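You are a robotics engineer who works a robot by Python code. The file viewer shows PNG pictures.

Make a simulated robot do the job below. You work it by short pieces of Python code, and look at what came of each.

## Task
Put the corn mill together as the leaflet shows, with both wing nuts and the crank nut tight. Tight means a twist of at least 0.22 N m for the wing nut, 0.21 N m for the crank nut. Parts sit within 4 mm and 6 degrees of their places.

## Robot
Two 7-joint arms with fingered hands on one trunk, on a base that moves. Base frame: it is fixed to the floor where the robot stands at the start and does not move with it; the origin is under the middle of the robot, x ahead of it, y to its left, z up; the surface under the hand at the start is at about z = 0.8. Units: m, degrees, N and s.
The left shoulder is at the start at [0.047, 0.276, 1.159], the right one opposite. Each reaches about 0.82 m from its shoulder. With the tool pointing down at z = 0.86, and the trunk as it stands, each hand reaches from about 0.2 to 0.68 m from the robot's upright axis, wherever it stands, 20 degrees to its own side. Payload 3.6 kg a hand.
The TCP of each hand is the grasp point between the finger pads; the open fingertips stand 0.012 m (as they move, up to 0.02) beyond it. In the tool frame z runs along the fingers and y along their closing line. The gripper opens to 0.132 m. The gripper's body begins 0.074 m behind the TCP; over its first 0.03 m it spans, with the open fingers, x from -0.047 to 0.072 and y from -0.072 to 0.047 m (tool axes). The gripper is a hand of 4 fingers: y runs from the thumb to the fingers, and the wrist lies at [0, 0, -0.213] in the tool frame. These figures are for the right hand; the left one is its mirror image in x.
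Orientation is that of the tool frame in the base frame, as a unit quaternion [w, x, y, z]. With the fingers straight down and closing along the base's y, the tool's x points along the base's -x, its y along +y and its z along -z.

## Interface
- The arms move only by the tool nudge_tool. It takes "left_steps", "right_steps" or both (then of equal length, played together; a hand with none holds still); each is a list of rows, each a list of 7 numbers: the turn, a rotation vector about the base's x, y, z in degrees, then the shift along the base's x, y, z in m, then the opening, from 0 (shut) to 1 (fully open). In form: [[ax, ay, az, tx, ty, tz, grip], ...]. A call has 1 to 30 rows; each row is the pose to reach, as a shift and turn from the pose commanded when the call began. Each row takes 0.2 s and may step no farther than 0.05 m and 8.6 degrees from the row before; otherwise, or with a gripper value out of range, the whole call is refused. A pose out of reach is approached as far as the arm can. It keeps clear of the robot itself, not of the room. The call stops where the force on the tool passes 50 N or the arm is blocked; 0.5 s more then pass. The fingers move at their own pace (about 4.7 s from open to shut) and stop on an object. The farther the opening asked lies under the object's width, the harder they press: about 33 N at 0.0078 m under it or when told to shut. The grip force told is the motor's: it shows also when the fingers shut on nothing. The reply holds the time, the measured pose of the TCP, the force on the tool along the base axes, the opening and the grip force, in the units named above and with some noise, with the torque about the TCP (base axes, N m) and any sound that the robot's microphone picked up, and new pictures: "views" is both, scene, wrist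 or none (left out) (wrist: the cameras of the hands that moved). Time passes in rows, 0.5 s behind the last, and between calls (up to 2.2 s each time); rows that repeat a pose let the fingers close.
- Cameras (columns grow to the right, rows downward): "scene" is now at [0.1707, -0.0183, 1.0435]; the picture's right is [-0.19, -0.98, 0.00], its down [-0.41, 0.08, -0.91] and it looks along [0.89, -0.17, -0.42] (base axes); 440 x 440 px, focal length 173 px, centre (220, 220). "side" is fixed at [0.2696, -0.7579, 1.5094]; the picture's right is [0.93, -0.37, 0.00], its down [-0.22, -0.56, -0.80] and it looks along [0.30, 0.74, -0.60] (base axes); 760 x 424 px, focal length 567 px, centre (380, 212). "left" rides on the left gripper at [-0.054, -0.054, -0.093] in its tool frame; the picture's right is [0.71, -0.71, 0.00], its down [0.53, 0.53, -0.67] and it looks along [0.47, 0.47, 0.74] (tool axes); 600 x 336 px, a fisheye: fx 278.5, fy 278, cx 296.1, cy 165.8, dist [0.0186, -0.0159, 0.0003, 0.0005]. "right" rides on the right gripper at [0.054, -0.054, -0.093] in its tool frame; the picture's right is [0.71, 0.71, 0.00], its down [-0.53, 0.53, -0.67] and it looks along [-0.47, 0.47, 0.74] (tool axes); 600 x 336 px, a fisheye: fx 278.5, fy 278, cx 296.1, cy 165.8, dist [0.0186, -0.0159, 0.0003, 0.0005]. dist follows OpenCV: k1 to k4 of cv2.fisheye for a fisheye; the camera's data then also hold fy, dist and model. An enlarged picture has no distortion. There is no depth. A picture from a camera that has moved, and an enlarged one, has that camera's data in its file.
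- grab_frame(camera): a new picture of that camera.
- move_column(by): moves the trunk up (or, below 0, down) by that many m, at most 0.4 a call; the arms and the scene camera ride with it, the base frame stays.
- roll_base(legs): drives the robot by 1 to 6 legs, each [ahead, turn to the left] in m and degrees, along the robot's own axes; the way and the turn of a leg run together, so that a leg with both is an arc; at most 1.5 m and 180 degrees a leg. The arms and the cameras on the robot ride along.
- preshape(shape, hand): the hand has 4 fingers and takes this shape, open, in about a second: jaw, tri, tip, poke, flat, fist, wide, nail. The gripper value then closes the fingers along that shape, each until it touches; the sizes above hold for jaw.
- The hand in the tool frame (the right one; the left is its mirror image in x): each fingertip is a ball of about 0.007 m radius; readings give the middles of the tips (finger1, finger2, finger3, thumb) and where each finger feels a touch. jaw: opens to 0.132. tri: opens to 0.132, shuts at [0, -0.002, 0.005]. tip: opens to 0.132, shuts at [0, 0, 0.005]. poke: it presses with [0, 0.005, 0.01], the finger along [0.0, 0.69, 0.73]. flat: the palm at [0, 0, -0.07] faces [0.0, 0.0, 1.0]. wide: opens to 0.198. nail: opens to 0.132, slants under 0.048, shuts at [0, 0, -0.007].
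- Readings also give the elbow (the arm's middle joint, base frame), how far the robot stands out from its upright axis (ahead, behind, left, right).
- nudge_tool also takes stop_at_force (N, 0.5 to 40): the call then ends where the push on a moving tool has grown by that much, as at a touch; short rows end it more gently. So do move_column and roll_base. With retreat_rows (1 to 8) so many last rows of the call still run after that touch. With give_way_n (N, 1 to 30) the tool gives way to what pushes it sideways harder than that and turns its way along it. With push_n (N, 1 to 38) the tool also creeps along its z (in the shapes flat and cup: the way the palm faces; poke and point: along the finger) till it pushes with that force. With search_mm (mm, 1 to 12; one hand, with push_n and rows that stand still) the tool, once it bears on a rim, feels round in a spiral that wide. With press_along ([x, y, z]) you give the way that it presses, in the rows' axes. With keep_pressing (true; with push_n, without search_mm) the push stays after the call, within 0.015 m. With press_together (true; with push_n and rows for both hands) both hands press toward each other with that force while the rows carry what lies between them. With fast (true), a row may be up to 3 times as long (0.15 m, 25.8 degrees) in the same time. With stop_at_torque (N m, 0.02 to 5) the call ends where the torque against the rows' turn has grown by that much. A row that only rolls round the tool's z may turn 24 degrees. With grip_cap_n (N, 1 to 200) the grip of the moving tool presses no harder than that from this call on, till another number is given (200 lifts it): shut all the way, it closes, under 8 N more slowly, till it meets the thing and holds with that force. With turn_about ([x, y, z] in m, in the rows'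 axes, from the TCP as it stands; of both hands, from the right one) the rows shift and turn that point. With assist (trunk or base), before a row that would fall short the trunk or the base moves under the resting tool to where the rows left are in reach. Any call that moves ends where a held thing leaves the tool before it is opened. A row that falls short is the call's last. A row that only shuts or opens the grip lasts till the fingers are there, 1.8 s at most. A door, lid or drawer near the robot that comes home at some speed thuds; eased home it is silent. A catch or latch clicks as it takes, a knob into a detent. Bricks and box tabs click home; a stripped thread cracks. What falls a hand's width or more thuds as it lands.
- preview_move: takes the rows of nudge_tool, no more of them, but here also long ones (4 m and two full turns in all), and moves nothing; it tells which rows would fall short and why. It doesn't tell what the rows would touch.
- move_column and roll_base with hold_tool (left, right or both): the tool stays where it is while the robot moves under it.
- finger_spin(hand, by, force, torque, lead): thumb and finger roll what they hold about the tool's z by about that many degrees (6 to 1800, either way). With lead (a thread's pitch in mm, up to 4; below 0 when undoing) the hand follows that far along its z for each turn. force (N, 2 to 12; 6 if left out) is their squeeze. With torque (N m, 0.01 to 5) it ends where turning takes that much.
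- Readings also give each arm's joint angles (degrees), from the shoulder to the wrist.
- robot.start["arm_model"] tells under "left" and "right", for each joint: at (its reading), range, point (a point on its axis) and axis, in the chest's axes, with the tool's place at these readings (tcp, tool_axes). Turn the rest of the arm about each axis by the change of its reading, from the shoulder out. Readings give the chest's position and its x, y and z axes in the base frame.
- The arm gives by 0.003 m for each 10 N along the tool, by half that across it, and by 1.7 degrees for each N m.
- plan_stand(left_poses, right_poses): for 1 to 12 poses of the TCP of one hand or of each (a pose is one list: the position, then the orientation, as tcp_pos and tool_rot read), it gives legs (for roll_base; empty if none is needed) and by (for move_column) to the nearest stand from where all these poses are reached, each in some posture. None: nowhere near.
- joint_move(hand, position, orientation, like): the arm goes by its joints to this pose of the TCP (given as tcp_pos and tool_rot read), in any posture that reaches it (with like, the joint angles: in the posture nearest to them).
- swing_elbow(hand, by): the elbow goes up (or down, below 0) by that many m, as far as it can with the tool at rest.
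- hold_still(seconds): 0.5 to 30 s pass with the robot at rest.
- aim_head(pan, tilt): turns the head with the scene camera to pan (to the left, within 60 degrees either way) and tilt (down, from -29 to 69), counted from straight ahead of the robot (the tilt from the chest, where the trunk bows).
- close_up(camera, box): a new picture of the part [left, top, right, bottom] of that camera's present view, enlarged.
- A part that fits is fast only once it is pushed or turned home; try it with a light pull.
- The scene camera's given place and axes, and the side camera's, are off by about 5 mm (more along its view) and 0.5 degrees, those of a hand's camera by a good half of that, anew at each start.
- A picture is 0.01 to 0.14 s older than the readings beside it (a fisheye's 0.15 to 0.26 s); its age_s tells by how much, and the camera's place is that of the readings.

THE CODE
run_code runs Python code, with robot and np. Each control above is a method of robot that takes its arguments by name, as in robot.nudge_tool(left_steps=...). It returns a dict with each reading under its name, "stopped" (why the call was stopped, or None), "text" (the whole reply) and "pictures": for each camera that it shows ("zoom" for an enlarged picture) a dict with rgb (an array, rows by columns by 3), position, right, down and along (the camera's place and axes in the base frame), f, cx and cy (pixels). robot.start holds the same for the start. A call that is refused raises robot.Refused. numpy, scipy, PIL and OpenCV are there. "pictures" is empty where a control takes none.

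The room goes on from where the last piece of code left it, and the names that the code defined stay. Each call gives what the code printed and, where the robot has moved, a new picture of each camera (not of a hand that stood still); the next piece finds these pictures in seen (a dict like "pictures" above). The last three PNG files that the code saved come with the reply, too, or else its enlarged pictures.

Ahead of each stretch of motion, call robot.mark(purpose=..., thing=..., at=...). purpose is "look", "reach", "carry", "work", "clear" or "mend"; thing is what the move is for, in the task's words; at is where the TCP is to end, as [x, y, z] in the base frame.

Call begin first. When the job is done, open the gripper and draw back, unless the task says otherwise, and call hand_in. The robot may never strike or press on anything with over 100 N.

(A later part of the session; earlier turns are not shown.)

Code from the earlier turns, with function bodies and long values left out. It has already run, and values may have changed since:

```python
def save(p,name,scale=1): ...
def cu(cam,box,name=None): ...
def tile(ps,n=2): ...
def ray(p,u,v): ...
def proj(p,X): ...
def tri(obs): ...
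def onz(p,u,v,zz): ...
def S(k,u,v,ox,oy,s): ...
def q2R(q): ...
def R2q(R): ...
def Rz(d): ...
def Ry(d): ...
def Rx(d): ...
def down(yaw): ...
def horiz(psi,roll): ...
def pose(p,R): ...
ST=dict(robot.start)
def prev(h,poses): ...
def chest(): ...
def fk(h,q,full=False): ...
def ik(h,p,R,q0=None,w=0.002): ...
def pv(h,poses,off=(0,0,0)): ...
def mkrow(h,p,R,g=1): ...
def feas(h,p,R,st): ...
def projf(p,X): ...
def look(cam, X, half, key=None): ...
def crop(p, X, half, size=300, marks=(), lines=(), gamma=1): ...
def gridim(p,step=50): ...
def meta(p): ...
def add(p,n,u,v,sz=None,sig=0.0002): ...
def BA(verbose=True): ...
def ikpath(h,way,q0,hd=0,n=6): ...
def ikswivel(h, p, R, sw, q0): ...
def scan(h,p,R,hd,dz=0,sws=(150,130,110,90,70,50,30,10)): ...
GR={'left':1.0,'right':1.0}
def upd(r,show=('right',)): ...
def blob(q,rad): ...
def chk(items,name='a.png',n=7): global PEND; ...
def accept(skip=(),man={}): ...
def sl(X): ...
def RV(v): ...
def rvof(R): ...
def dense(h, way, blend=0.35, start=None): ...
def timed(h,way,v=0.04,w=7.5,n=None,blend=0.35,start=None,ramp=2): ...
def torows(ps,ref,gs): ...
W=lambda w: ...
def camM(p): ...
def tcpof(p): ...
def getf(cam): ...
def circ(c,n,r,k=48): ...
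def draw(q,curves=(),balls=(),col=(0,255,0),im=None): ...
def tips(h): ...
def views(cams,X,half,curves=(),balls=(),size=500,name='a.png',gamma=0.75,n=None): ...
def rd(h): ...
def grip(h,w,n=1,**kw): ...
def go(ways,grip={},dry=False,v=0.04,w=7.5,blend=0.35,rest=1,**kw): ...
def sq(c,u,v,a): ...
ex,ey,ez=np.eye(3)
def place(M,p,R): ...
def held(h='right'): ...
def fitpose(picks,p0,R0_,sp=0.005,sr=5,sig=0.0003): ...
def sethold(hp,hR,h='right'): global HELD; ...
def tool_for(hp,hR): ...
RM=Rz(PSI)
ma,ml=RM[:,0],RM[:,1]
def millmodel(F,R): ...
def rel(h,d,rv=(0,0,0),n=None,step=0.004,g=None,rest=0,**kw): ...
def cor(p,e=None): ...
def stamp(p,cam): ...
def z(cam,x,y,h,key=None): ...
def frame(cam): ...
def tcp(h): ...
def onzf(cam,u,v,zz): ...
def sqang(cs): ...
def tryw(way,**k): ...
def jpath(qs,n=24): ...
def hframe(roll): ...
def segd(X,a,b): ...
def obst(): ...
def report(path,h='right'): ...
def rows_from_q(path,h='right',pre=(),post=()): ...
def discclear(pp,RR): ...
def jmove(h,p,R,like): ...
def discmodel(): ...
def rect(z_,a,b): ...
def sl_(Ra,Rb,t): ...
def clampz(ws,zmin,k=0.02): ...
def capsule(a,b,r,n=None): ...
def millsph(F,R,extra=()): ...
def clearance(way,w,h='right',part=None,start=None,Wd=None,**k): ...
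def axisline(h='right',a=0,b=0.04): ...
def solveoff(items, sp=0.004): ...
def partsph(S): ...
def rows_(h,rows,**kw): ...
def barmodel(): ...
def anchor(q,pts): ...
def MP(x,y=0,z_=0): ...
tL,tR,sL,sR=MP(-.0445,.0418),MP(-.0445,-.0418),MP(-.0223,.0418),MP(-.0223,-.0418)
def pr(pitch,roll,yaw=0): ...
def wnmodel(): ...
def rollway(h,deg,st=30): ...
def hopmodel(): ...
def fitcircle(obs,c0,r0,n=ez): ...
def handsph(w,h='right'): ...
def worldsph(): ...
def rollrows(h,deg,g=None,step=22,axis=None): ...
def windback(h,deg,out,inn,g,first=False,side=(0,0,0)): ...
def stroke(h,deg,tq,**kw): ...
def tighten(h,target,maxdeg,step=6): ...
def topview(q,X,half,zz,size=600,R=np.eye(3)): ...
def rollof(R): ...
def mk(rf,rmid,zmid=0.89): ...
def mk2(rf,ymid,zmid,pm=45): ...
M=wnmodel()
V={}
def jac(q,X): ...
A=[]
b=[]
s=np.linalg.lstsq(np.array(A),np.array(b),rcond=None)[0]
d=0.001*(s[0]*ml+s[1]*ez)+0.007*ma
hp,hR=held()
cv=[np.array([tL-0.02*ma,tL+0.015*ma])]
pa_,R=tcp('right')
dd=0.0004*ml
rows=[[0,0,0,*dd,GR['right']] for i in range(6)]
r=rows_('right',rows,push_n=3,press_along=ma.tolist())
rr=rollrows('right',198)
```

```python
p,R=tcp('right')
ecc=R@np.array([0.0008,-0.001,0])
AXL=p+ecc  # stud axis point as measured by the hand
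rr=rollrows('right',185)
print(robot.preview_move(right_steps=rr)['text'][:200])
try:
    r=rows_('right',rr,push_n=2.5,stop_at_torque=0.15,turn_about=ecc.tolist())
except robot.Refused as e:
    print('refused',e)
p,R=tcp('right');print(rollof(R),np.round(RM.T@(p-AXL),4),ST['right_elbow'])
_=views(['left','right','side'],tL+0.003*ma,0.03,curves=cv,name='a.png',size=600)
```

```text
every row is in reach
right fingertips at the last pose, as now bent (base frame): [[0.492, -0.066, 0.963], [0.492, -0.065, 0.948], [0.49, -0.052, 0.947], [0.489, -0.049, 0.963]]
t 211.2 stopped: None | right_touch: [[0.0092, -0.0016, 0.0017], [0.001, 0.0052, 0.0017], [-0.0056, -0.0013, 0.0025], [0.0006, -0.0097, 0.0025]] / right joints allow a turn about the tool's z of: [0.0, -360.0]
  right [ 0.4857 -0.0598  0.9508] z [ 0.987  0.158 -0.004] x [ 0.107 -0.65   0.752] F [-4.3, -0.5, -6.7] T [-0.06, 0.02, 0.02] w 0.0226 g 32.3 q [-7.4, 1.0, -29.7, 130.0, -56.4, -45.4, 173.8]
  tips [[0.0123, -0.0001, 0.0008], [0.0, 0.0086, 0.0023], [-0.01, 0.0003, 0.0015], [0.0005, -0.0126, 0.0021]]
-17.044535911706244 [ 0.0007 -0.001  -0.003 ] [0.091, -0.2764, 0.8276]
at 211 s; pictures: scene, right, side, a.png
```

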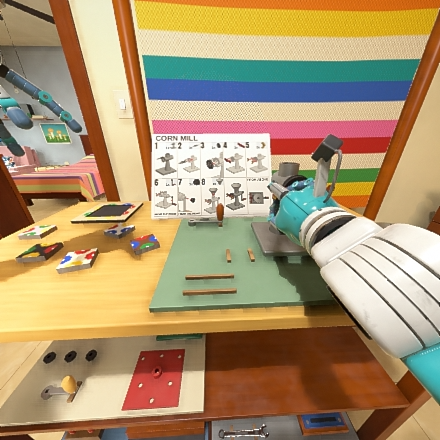

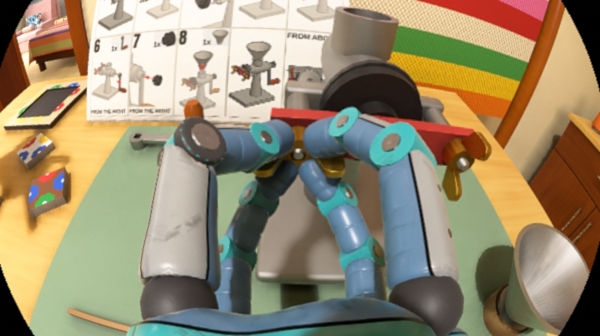

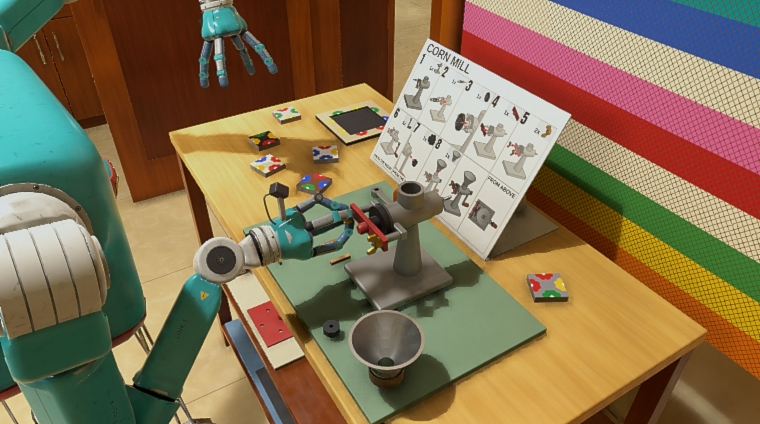

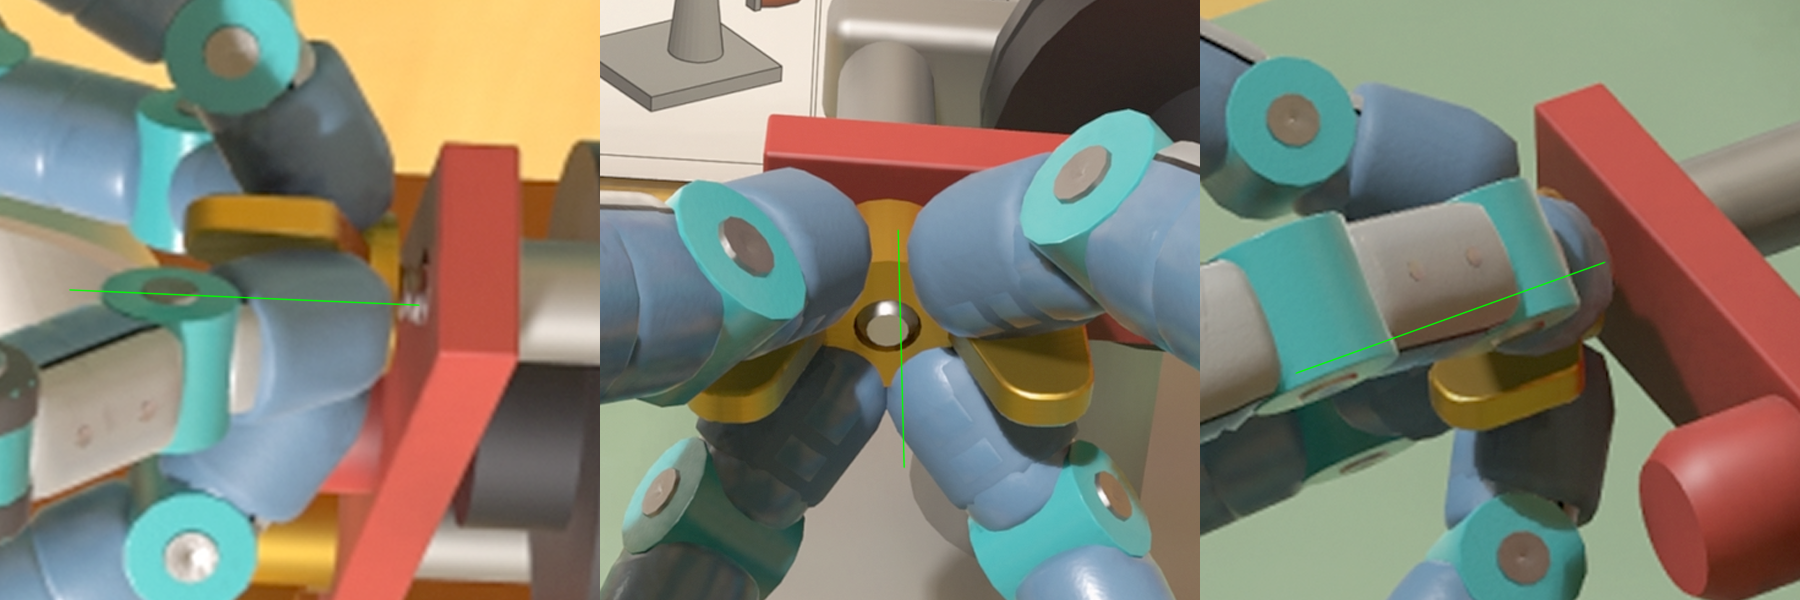

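```python
_rows=rows_
CAP=[]
def fake(h,rows,**kw):
    CAP.append((np.array(rows),kw)); return ST
gsave=dict(GR)
rows_=fake
_nt=robot.nudge_tool
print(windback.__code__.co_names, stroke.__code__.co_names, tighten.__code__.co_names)
rows_=_rows
```

```text
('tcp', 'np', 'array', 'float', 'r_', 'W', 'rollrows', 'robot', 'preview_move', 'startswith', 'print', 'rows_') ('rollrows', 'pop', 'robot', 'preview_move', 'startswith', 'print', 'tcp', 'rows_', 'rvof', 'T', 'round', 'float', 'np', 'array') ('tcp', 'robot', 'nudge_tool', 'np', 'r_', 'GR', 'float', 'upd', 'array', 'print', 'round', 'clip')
at 211 s; pictures: none, as the robot has not moved
```

```python
rows_=fake
try:
    windback('right',-352,0.024,0.015,0.023)
finally:
    rows_=_rows; GR.update(gsave)
for a,kw in CAP:
    print(kw)
    print(np.c_[np.round(a[:,:3]@ma,1),np.round(a[:,3:6]@RM,4),np.round(a[:,6]*0.132,3)])
print(np.round(RM.T@(tcp('right')[0]-tL),4))
```

```text
{}
[[   0.       -0.0096    0.        0.        0.023 ]
 [   0.       -0.0204    0.        0.0001    0.023 ]
 [   0.       -0.024     0.        0.0001    0.023 ]
 [ -11.7      -0.024     0.        0.0001    0.023 ]
 [ -35.2      -0.024     0.        0.0001    0.023 ]
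 [ -58.7      -0.024     0.        0.0001    0.023 ]
 [ -82.1      -0.024     0.        0.0001    0.023 ]
 [-105.6      -0.024     0.        0.0001    0.023 ]
 [-129.1      -0.024     0.        0.0001    0.023 ]
 [-152.5      -0.024     0.        0.0001    0.023 ]
 [-176.       -0.024     0.        0.0001    0.023 ]
 [-199.5      -0.024     0.        0.0001    0.023 ]
 [-222.9      -0.024     0.        0.0001    0.023 ]
 [-246.4      -0.024     0.        0.0001    0.023 ]
 [-269.9      -0.024     0.        0.0001    0.023 ]
 [-293.3      -0.024     0.        0.0001    0.023 ]
 [-316.8      -0.024     0.        0.0001    0.023 ]
 [-340.3      -0.024     0.        0.0001    0.023 ]
 [-352.       -0.024     0.        0.0001    0.023 ]
 [-352.       -0.0217    0.        0.0001    0.023 ]
 [-352.       -0.015     0.        0.0001    0.023 ]
 [-352.       -0.009     0.        0.        0.023 ]
 [-352.       -0.009     0.        0.        0.023 ]]
[-0.0007  0.0011 -0.0022]
at 211 s; pictures: scene, side
```

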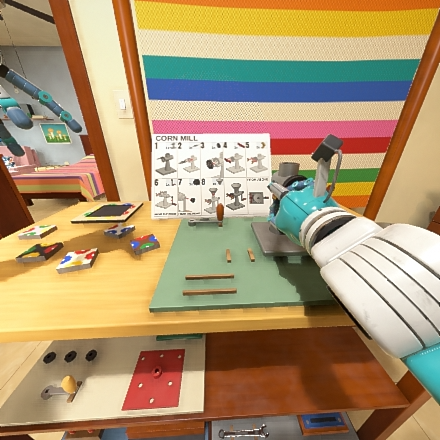

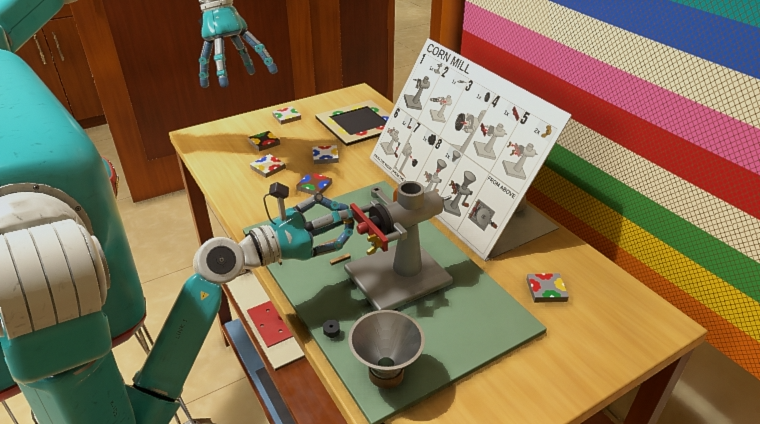

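```python
r=grip('right',0.033,2)
print(ST['right_gripper_force'],ST['right_width'],'right_touch' in r['text'])
_=views(['left','right','side'],tL-0.002*ma,0.035,curves=cv,name='a.png',size=600)
```

```text
t 213.9 stopped: None | left_mean force: [0.12, 0.07, 0.03] / right_mean force: [-0.31, -0.25, -0.8] / right joints allow a turn about the tool's z of: [0.0, -360.0]
  right [ 0.4851 -0.0597  0.9503] z [ 0.987  0.158 -0.004] x [ 0.107 -0.65   0.752] F [-0.5, -0.2, 0.2] T [-0.02, -0.02, -0.01] w 0.034 g 0.0 q [-7.7, 0.6, -29.6, 129.9, -56.4, -45.0, 173.5]
  tips [[0.0233, -0.0002, 0.0051], [0.0002, 0.0223, 0.0043], [-0.0231, 0.0006, 0.0046], [0.0001, -0.0225, 0.0048]]
0.0 0.034 False
at 214 s; pictures: scene, right, side, a.png
```

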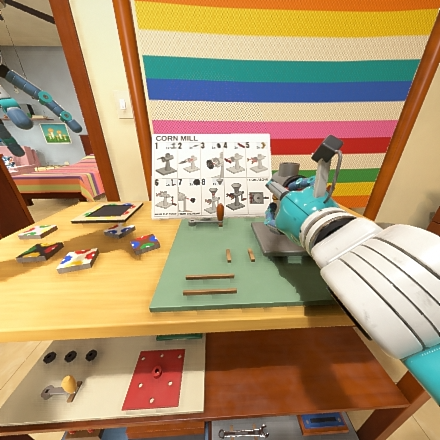

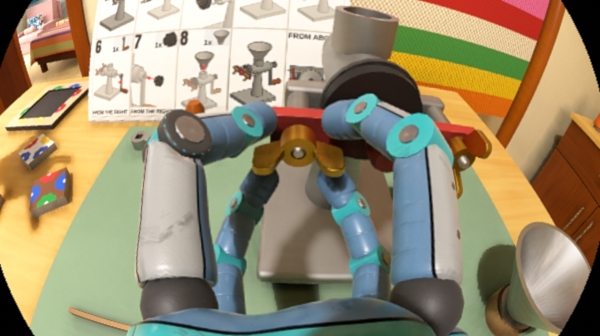

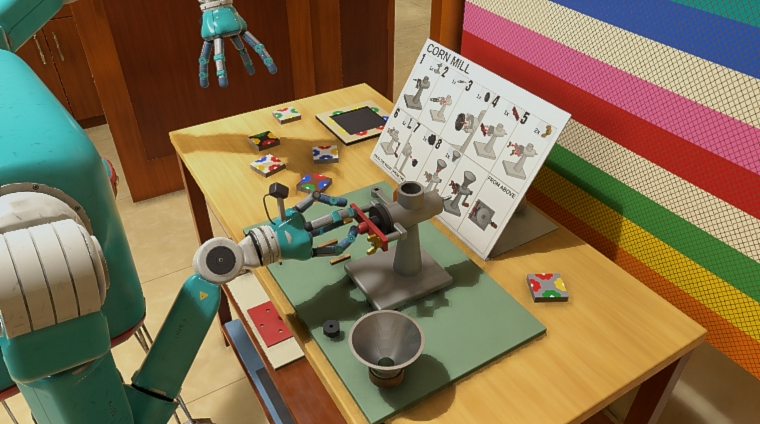

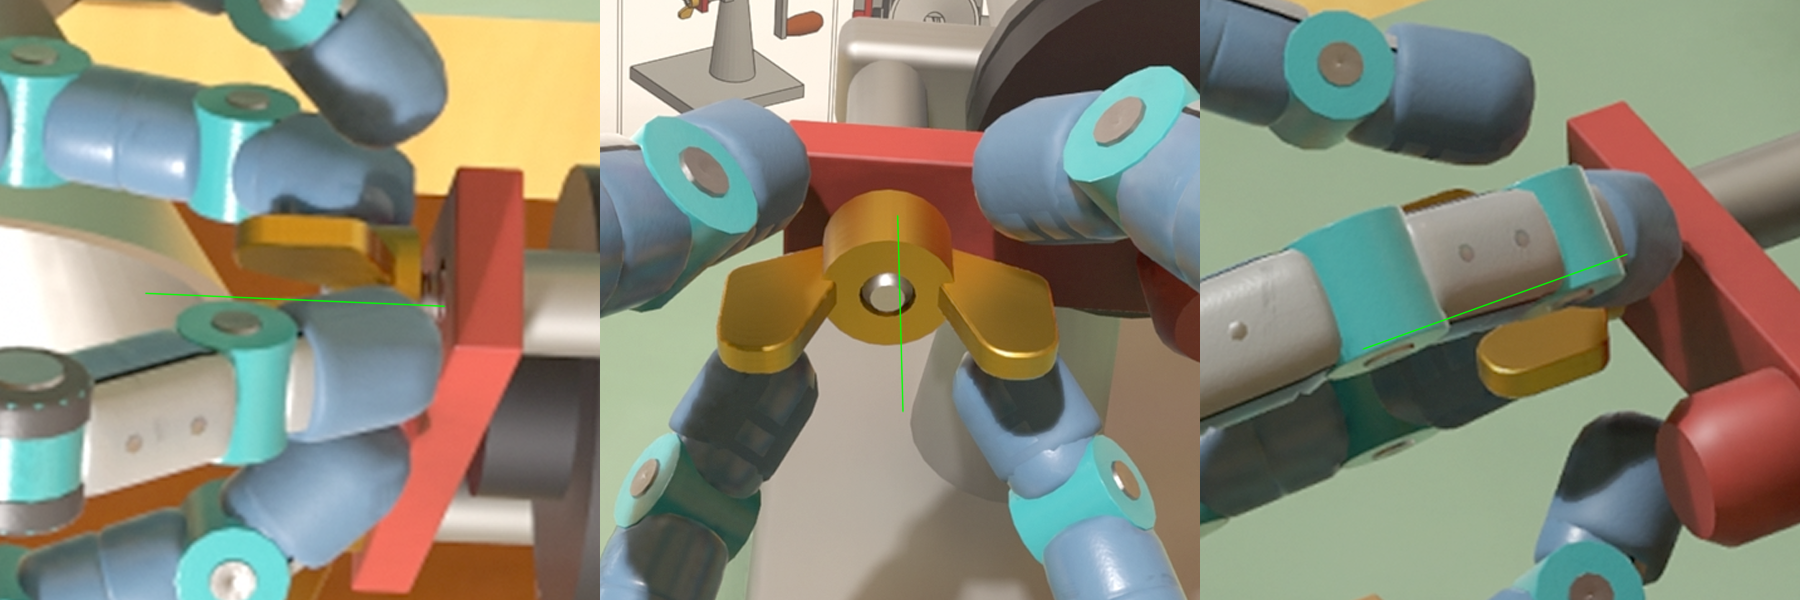

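```python
def intool(q,uv,zt,h='right'):
    p,R=tcp(h)
    d=np.array(q['along'])+np.array(q['right'])*(uv[0]-q['cx'])/q['f']+np.array(q['down'])*(uv[1]-q['cy'])/q['f']
    o=R.T@(np.array(q['position'])-p); d=R.T@d
    return o+d*(zt-o[2])/d[2]
x_=intool(V['right'],(286,294),0.0015);print(np.round(x_,4))
p,R=tcp('right')
sd_=R@np.array([x_[0],x_[1],0]);print(np.round(sd_,4))
sd_=sd_*min(1,0.001/np.linalg.norm(sd_))
r=windback('right',-352,0.024,0.015,0.023,side=sd_)
print(rollof(tcp('right')[1]),ST['right_elbow'])
_=views(['left','right','side'],tL-0.002*ma,0.035,curves=cv,name='a.png',size=600)
```

```text
[ 0.0014 -0.0001  0.0015]
[ 0.0001 -0.0009  0.0011]
t 218.9 stopped: None | right joints allow a turn about the tool's z of: [270.0, -50.0]
  right [ 0.4778 -0.0617  0.9535] z [0.988 0.151 0.   ] x [ 0.115 -0.75   0.651] F [-0.5, 0.2, -0.1] T [0.02, 0.01, 0.0] w 0.0237 g 0.0 q [32.3, 39.9, -68.8, 133.2, -49.0, -97.5, -140.5]
  tips [[0.0175, 0.0008, 0.0047], [-0.0003, 0.0182, 0.0054], [-0.0183, -0.0001, 0.0048], [0.0005, -0.0183, 0.0057]]
-8.907544280392754 [0.3309, -0.3754, 0.9294]
at 219 s; pictures: scene, right, side, a.png
```

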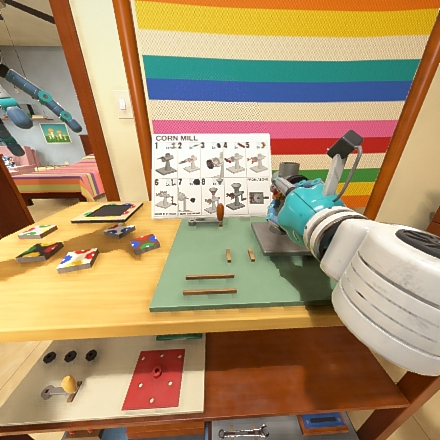

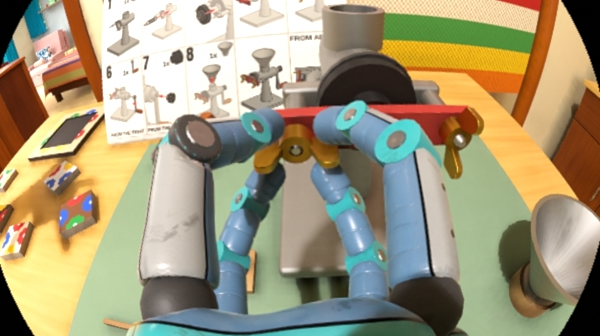

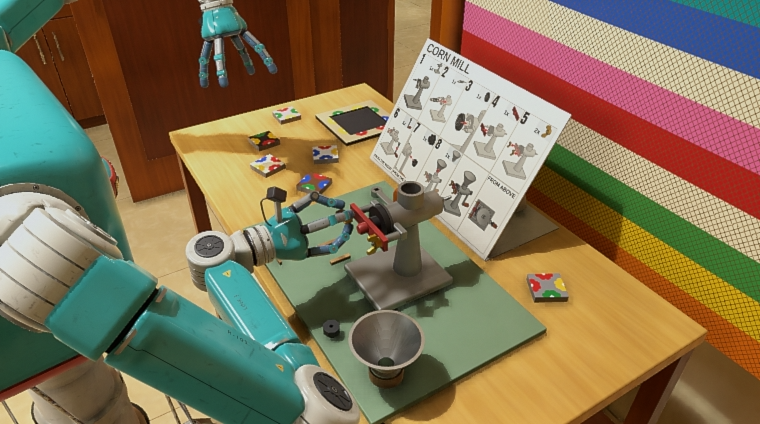

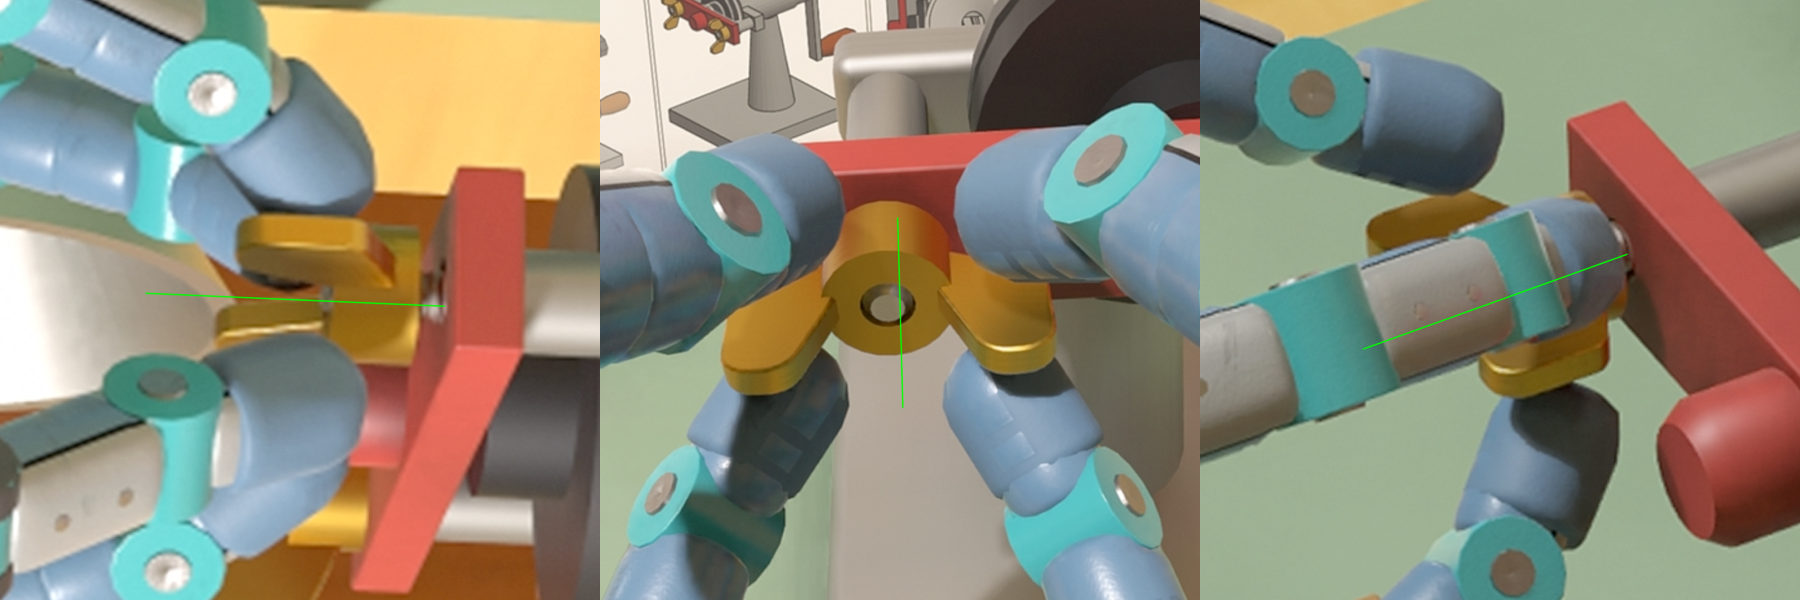

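```python
print(robot.preview_move(right_steps=rollrows('right',350))['text'][:200])
r=stroke('right',350,0.2)
TOT=185+350-12
print(rollof(tcp('right')[1]),ST['right_elbow'])
_=views(['left','right','side'],tL-0.002*ma,0.035,curves=cv,name='a.png',size=600)
```

```text
every row is in reach
right fingertips at the last pose, as now bent (base frame): [[0.486, -0.072, 0.967], [0.487, -0.074, 0.941], [0.483, -0.049, 0.939], [0.482, -0.047, 0.964]]
t 222.7 stopped: None | right_touch: [[0.0165, 0.0051, 0.0047], -, [-0.0164, -0.0053, 0.0048], -] / right joints allow a turn about the tool's z of: [0.0, -360.0]
  right [ 0.4769 -0.0617  0.9511] z [ 0.988  0.152 -0.003] x [ 0.099 -0.623  0.776] F [0.1, -0.5, -0.4] T [-0.04, 0.0, -0.02] w 0.0241 g 0.1 q [-14.2, -9.1, -26.7, 130.9, -54.5, -35.8, 161.6]
  tips [[0.0175, 0.0008, 0.0047], [-0.0003, 0.0182, 0.0054], [-0.0183, -0.0001, 0.0048], [0.0005, -0.0183, 0.0057]]
  turned (mod 360) [ -0.1  -0.2 -10.2] Tz -0.04
-19.13833903744431 [0.0417, -0.2321, 0.8351]
at 223 s; pictures: scene, right, side, a.png
```

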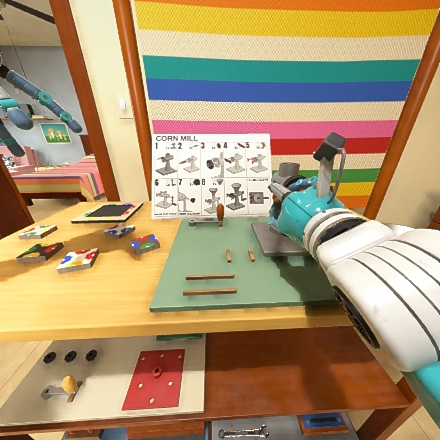

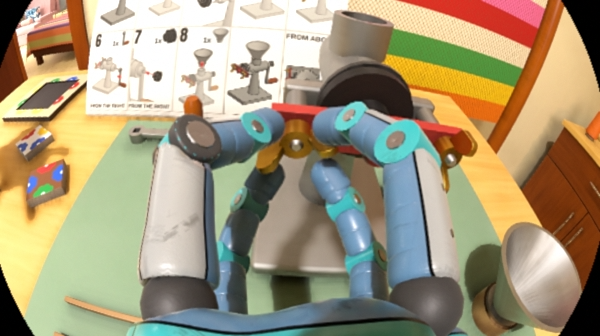

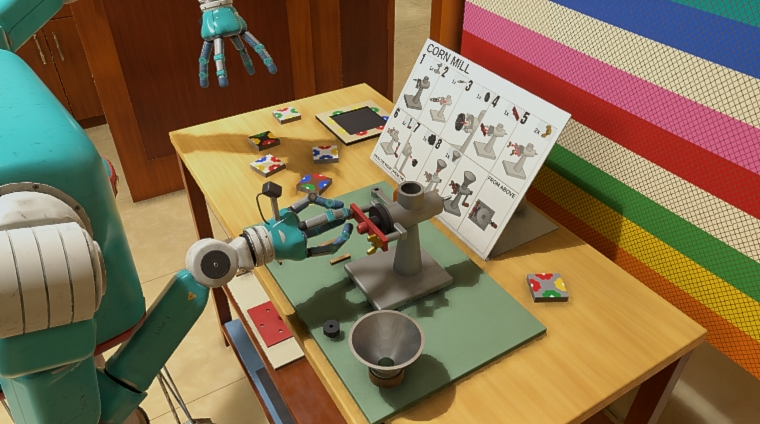

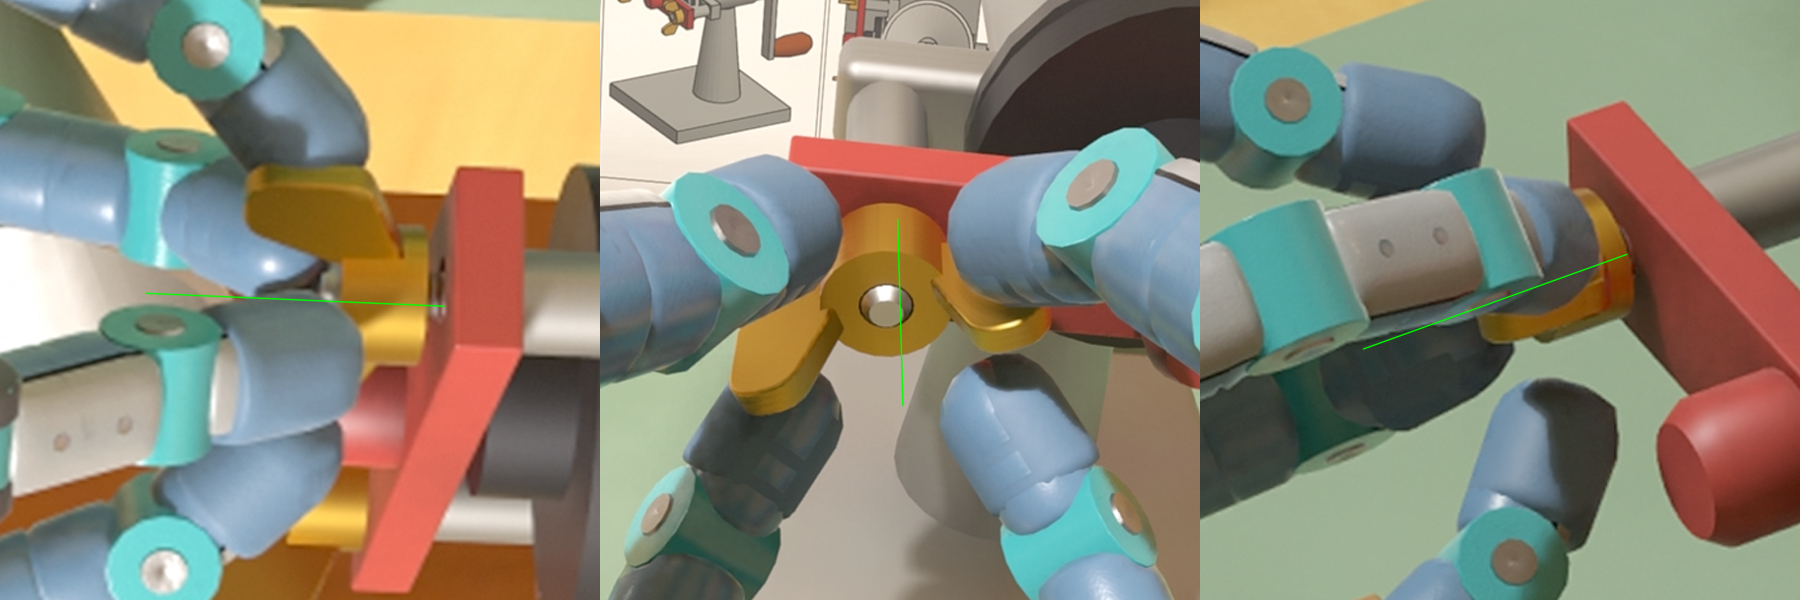

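```python
r=windback('right',-372,0.015,0.0165,0.023,side=0.0005*ml)
if r['stopped'] is None:
    r=stroke('right',372,0.2)
    TOT+=360
print(rollof(tcp('right')[1]),ST['right_elbow'],TOT)
_=views(['left','right','side'],tL+0.004*ma,0.025,curves=cv,name='a.png',size=600)
```

```text
t 227.8 stopped: None | right joints allow a turn about the tool's z of: [290.0, -30.0]
  right [ 0.4793 -0.0601  0.9531] z [0.988 0.155 0.   ] x [ 0.071 -0.449  0.891] F [0.6, 0.0, 0.4] T [0.0, 0.03, 0.07] w 0.0238 g 0.1 q [36.4, 41.3, -72.6, 133.0, -47.0, -100.4, -159.6]
  tips [[0.0175, 0.0008, 0.0047], [-0.0003, 0.0182, 0.0054], [-0.0183, -0.0001, 0.0048], [0.0005, -0.0183, 0.0057]]
t 231.7 stopped: None | right_touch: [[0.0162, 0.005, 0.0048], -, [-0.0159, -0.0046, 0.0051], -] / right joints allow a turn about the tool's z of: [0.0, -360.0]
  right [ 0.4773 -0.0602  0.9527] z [ 0.988  0.156 -0.002] x [ 0.099 -0.62   0.778] F [0.7, -0.9, -0.9] T [-0.04, -0.05, -0.04] w 0.0241 g 0.0 q [-13.4, -8.1, -26.8, 130.9, -54.3, -36.8, 162.1]
  tips [[0.0191, -0.0003, 0.0046], [-0.0003, 0.0182, 0.0054], [-0.0183, -0.0001, 0.0048], [0.0005, -0.0183, 0.0057]]
  turned (mod 360) [-0.  -0.1 11.9] Tz -0.047
-19.346036711723706 [0.0474, -0.2361, 0.8355] 883
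at 232 s; pictures: scene, side, a.png
```

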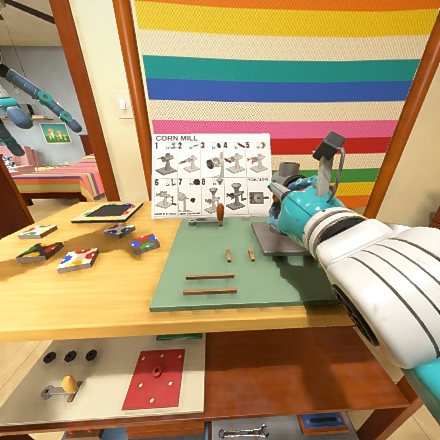

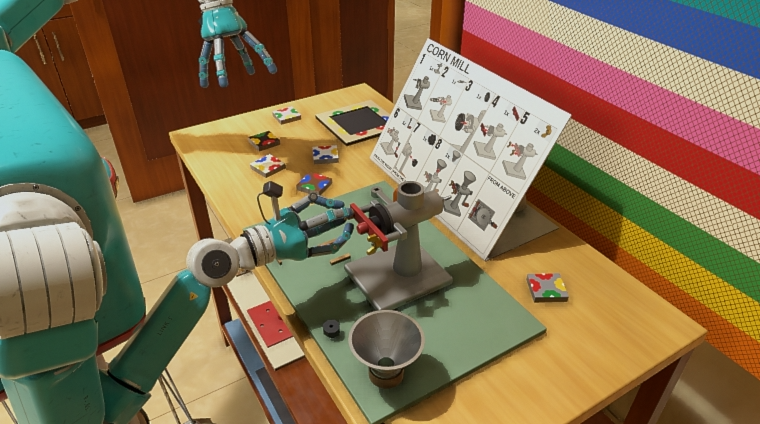

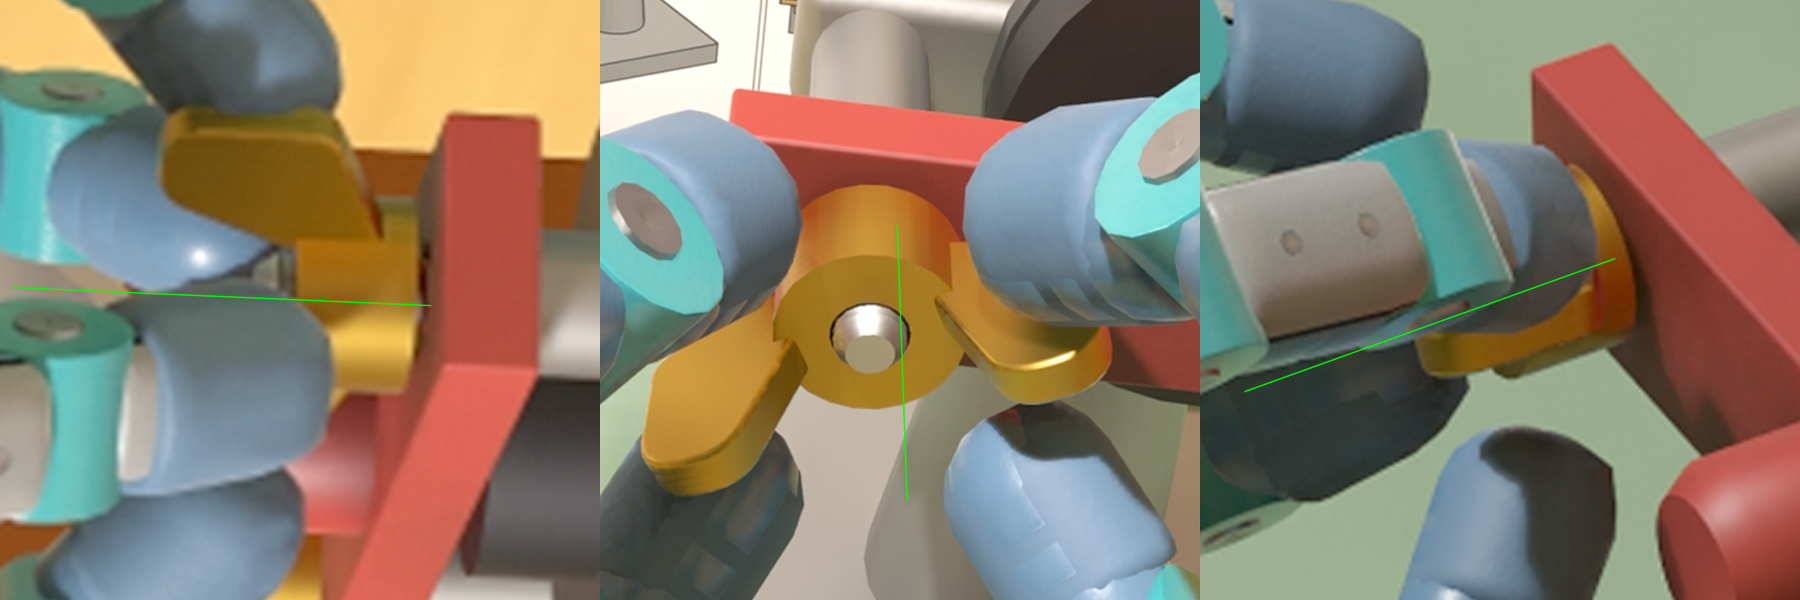

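```python
r=windback('right',-372,0.015,0.017,0.023,side=0.0008*ml)
if r['stopped'] is None:
    r=stroke('right',372,0.16)
    TOT+=360
print(rollof(tcp('right')[1]),ST['right_elbow'],TOT)
_=views(['left','right','side'],tL+0.004*ma,0.025,curves=cv,name='a.png',size=600)
```

```text
t 236.9 stopped: None | right joints allow a turn about the tool's z of: [290.0, -30.0]
  right [ 0.4793 -0.0596  0.9522] z [ 0.988  0.155 -0.004] x [ 0.074 -0.447  0.892] F [-0.5, -1.1, 0.1] T [0.0, 0.01, 0.0] w 0.0234 g 0.0 q [37.2, 41.5, -73.1, 132.6, -46.3, -100.6, -158.8]
  tips [[0.0183, 0.0005, 0.0047], [-0.0003, 0.0182, 0.0054], [-0.0183, -0.0001, 0.0048], [0.0005, -0.0183, 0.0057]]
t 240.8 stopped: None | right_touch: [-, -, [-0.0167, -0.005, 0.0052], -] / right joints allow a turn about the tool's z of: [0.0, -360.0]
  right [ 0.4801 -0.0603  0.9523] z [ 0.988  0.155 -0.003] x [ 0.101 -0.625  0.774] F [0.3, -0.4, -1.0] T [-0.04, -0.01, -0.01] w 0.0239 g 0.0 q [-12.6, -7.9, -26.5, 130.7, -53.5, -37.3, 161.9]
  tips [[0.0183, 0.0005, 0.0047], [-0.0003, 0.0182, 0.0054], [-0.0183, -0.0001, 0.0048], [0.0005, -0.0183, 0.0057]]
  turned (mod 360) [ 0.   0.  12.3] Tz -0.041
-18.989409869303685 [0.055, -0.2371, 0.832] 1243
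at 241 s; pictures: scene, side, a.png
```

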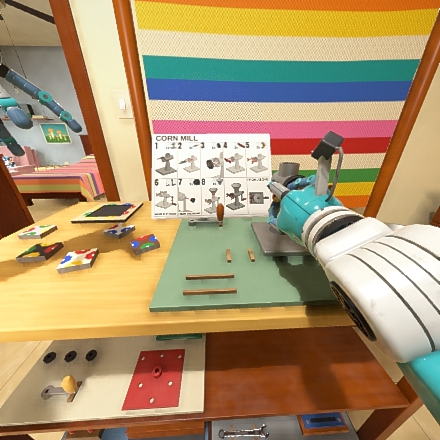

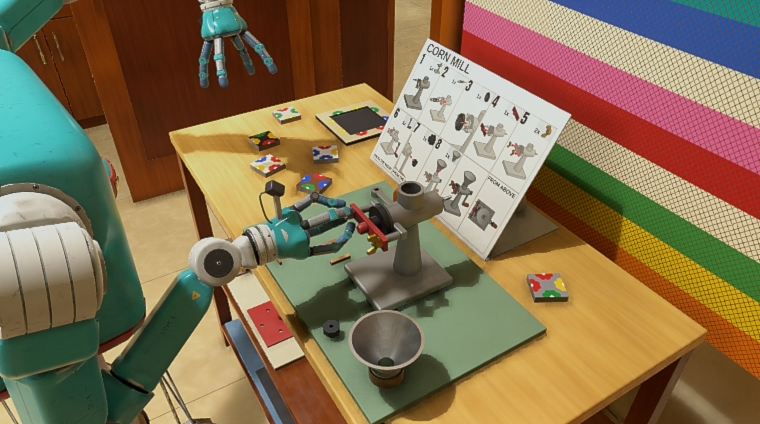

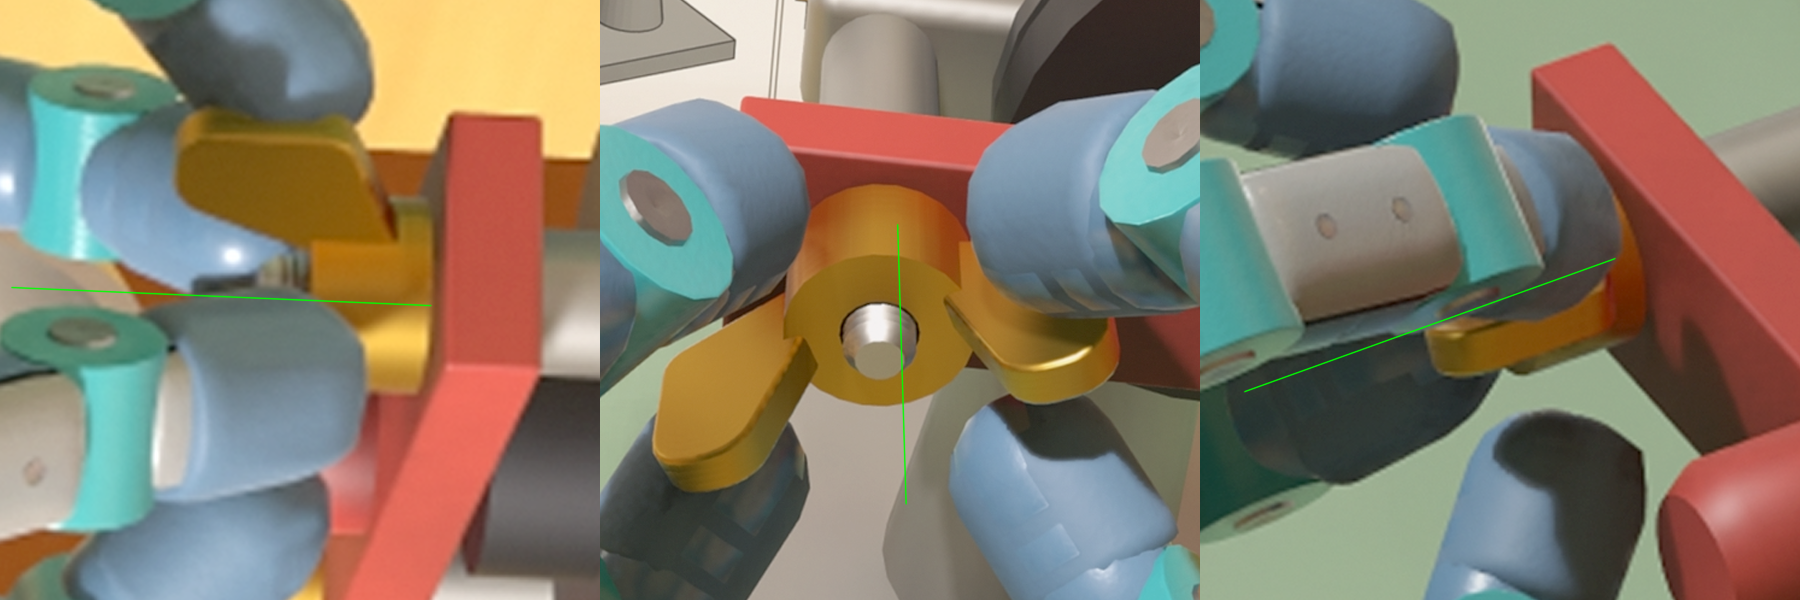

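```python
r=windback('right',-372,0.015,0.016,0.023)
if r['stopped'] is None:
    r=stroke('right',330,0.15,step=12)
print(rollof(tcp('right')[1]),ST['right_elbow'],TOT)
_=views(['left','right','side'],tL+0.004*ma,0.025,curves=cv,name='a.png',size=600)
```

```text
t 245.9 stopped: None | right_touch: [[0.0156, -0.0054, 0.0044], -, [-0.0155, 0.0049, 0.0049], -] / right joints allow a turn about the tool's z of: [300.0, -30.0]
  right [ 0.4817 -0.0593  0.9532] z [ 0.988  0.152 -0.001] x [ 0.071 -0.451  0.89 ] F [0.4, -1.2, 1.0] T [0.04, -0.01, -0.03] w 0.0234 g 0.0 q [38.4, 41.6, -74.3, 132.3, -46.0, -101.5, -157.8]
  tips [[0.0194, -0.0005, 0.0052], [-0.0003, 0.0182, 0.0054], [-0.0183, -0.0001, 0.0048], [0.0005, -0.0183, 0.0057]]
t 252.2 stopped: None | right_touch: [-, -, -, [0.005, -0.016, 0.0045]] / right joints allow a turn about the tool's z of: [0.0, -360.0]
  right [ 0.482  -0.0588  0.9529] z [ 0.988  0.155 -0.006] x [-0.002  0.05   0.999] F [-0.6, -0.1, -1.2] T [-0.02, 0.02, 0.04] w 0.024 g 0.0 q [-12.8, -9.0, -26.2, 130.3, -53.4, -36.6, 119.1]
  tips [[0.0174, -0.0009, 0.0043], [-0.0003, 0.0182, 0.0054], [-0.0183, -0.0001, 0.0048], [0.0002, -0.0192, 0.0044]]
  turned (mod 360) [  0.1  -0.3 -30. ] Tz -0.017
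-61.1117447135031 [0.0515, -0.2315, 0.835] 1243
at 252 s; pictures: scene, right, side, a.png
```

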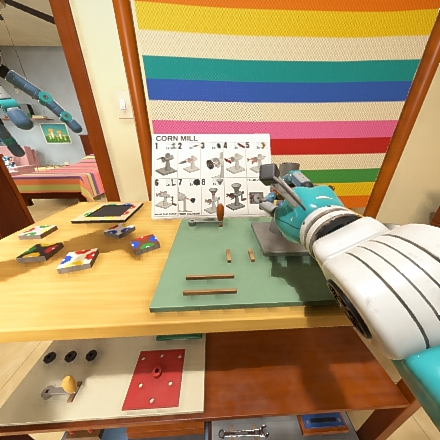

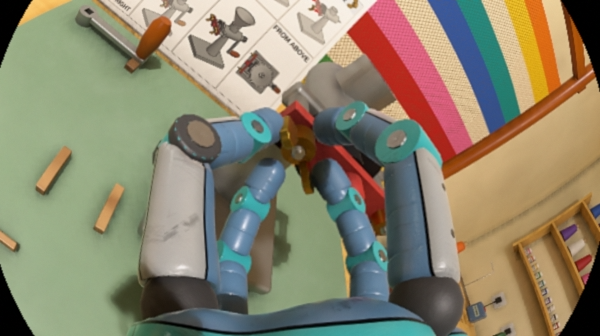

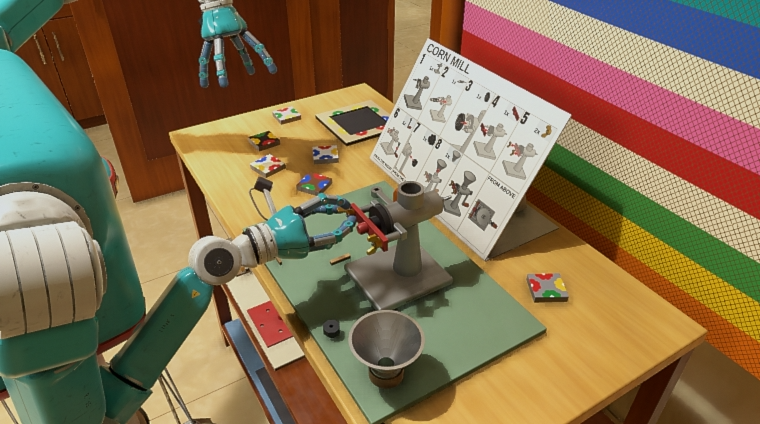

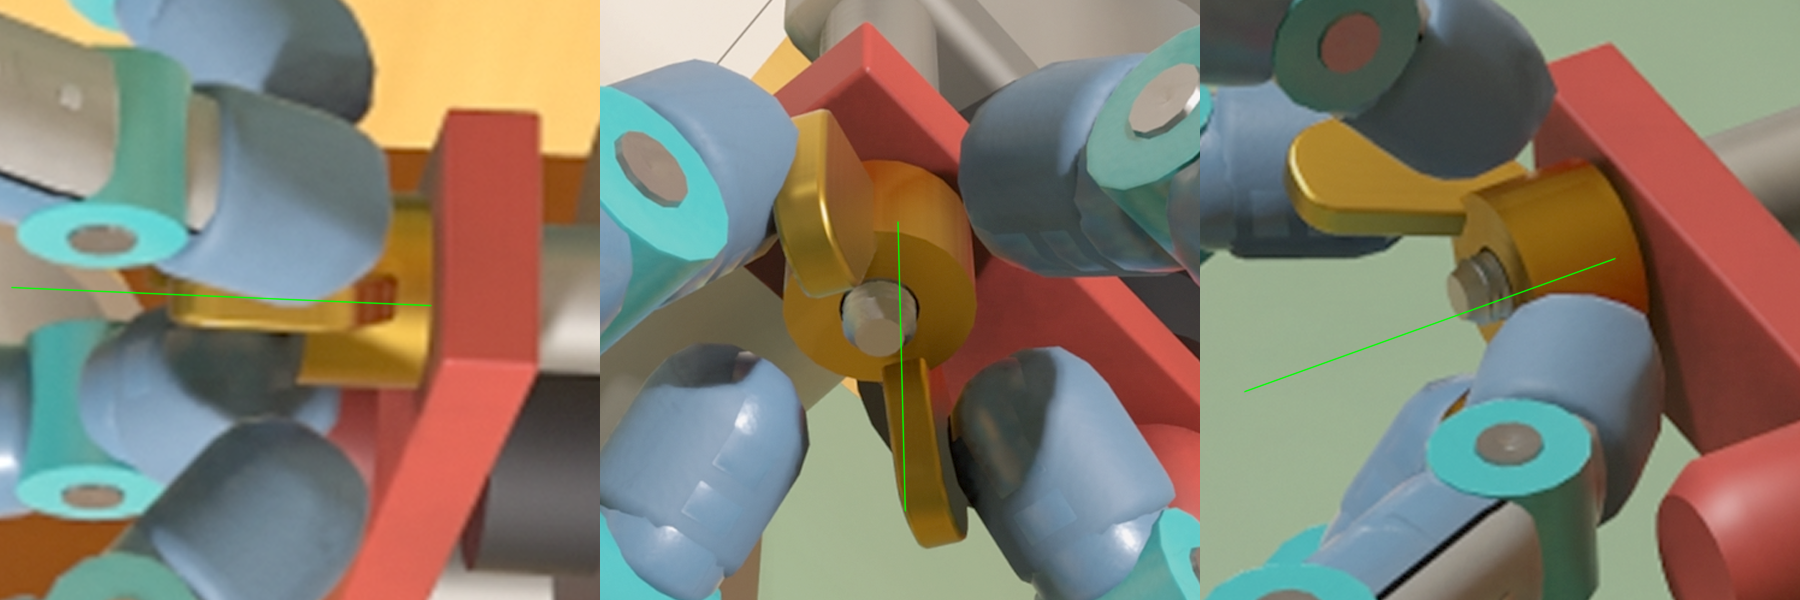

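```python
r=windback('right',-282,0.021,0.0195,0.023)
if r['stopped'] is None and 'right_touch' not in r['text']:
    r=stroke('right',290,0.15,step=12)
print(rollof(tcp('right')[1]),ST['right_elbow'],TOT)
_=views(['left','right','side'],tL+0.004*ma,0.025,curves=cv,name='a.png',size=600)
```

```text
t 256.4 stopped: None | right joints allow a turn about the tool's z of: [260.0, -70.0]
  right [ 0.4817 -0.0583  0.9537] z [ 0.989  0.147 -0.008] x [ 0.144 -0.956  0.257] F [-0.6, -0.7, -0.8] T [-0.01, 0.0, 0.02] w 0.0227 g 0.0 q [31.3, 38.8, -66.8, 132.7, -48.6, -96.4, -116.1]
  tips [[0.0174, -0.0009, 0.0043], [-0.0003, 0.0182, 0.0054], [-0.0183, -0.0001, 0.0048], [0.0001, -0.0175, 0.0047]]
t 261.2 stopped: stopped in row 21 (right hand): the torque grew by the amount asked; the commanded pose is now the measured one | right_touch: [[0.0157, 0.005, 0.0053], -, [-0.0166, -0.0046, 0.0051], -] / right joints allow a turn about the tool's z of: [30.0, -300.0] / stopped in row 21 (right hand): the torque grew by the amount asked; the commanded pose is now the measured one
  right [ 0.4783 -0.0593  0.952 ] z [ 0.989  0.147 -0.014] x [-0.116  0.831  0.545] F [0.8, -0.8, 1.6] T [-0.05, 0.0, 0.02] w 0.0232 g 0.0 q [-7.7, 0.5, -30.8, 131.0, -56.9, -47.1, 74.7]
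  tips [[0.019, -0.001, 0.0049], [-0.0003, 0.0182, 0.0054], [-0.0193, 0.0004, 0.0052], [0.0001, -0.0175, 0.0047]]
  turned (mod 360) [  -0.1   -0.4 -132.1] Tz -0.05
-115.24158537104337 [0.085, -0.2704, 0.8255] 1243
at 261 s; pictures: scene, right, side, a.png
```

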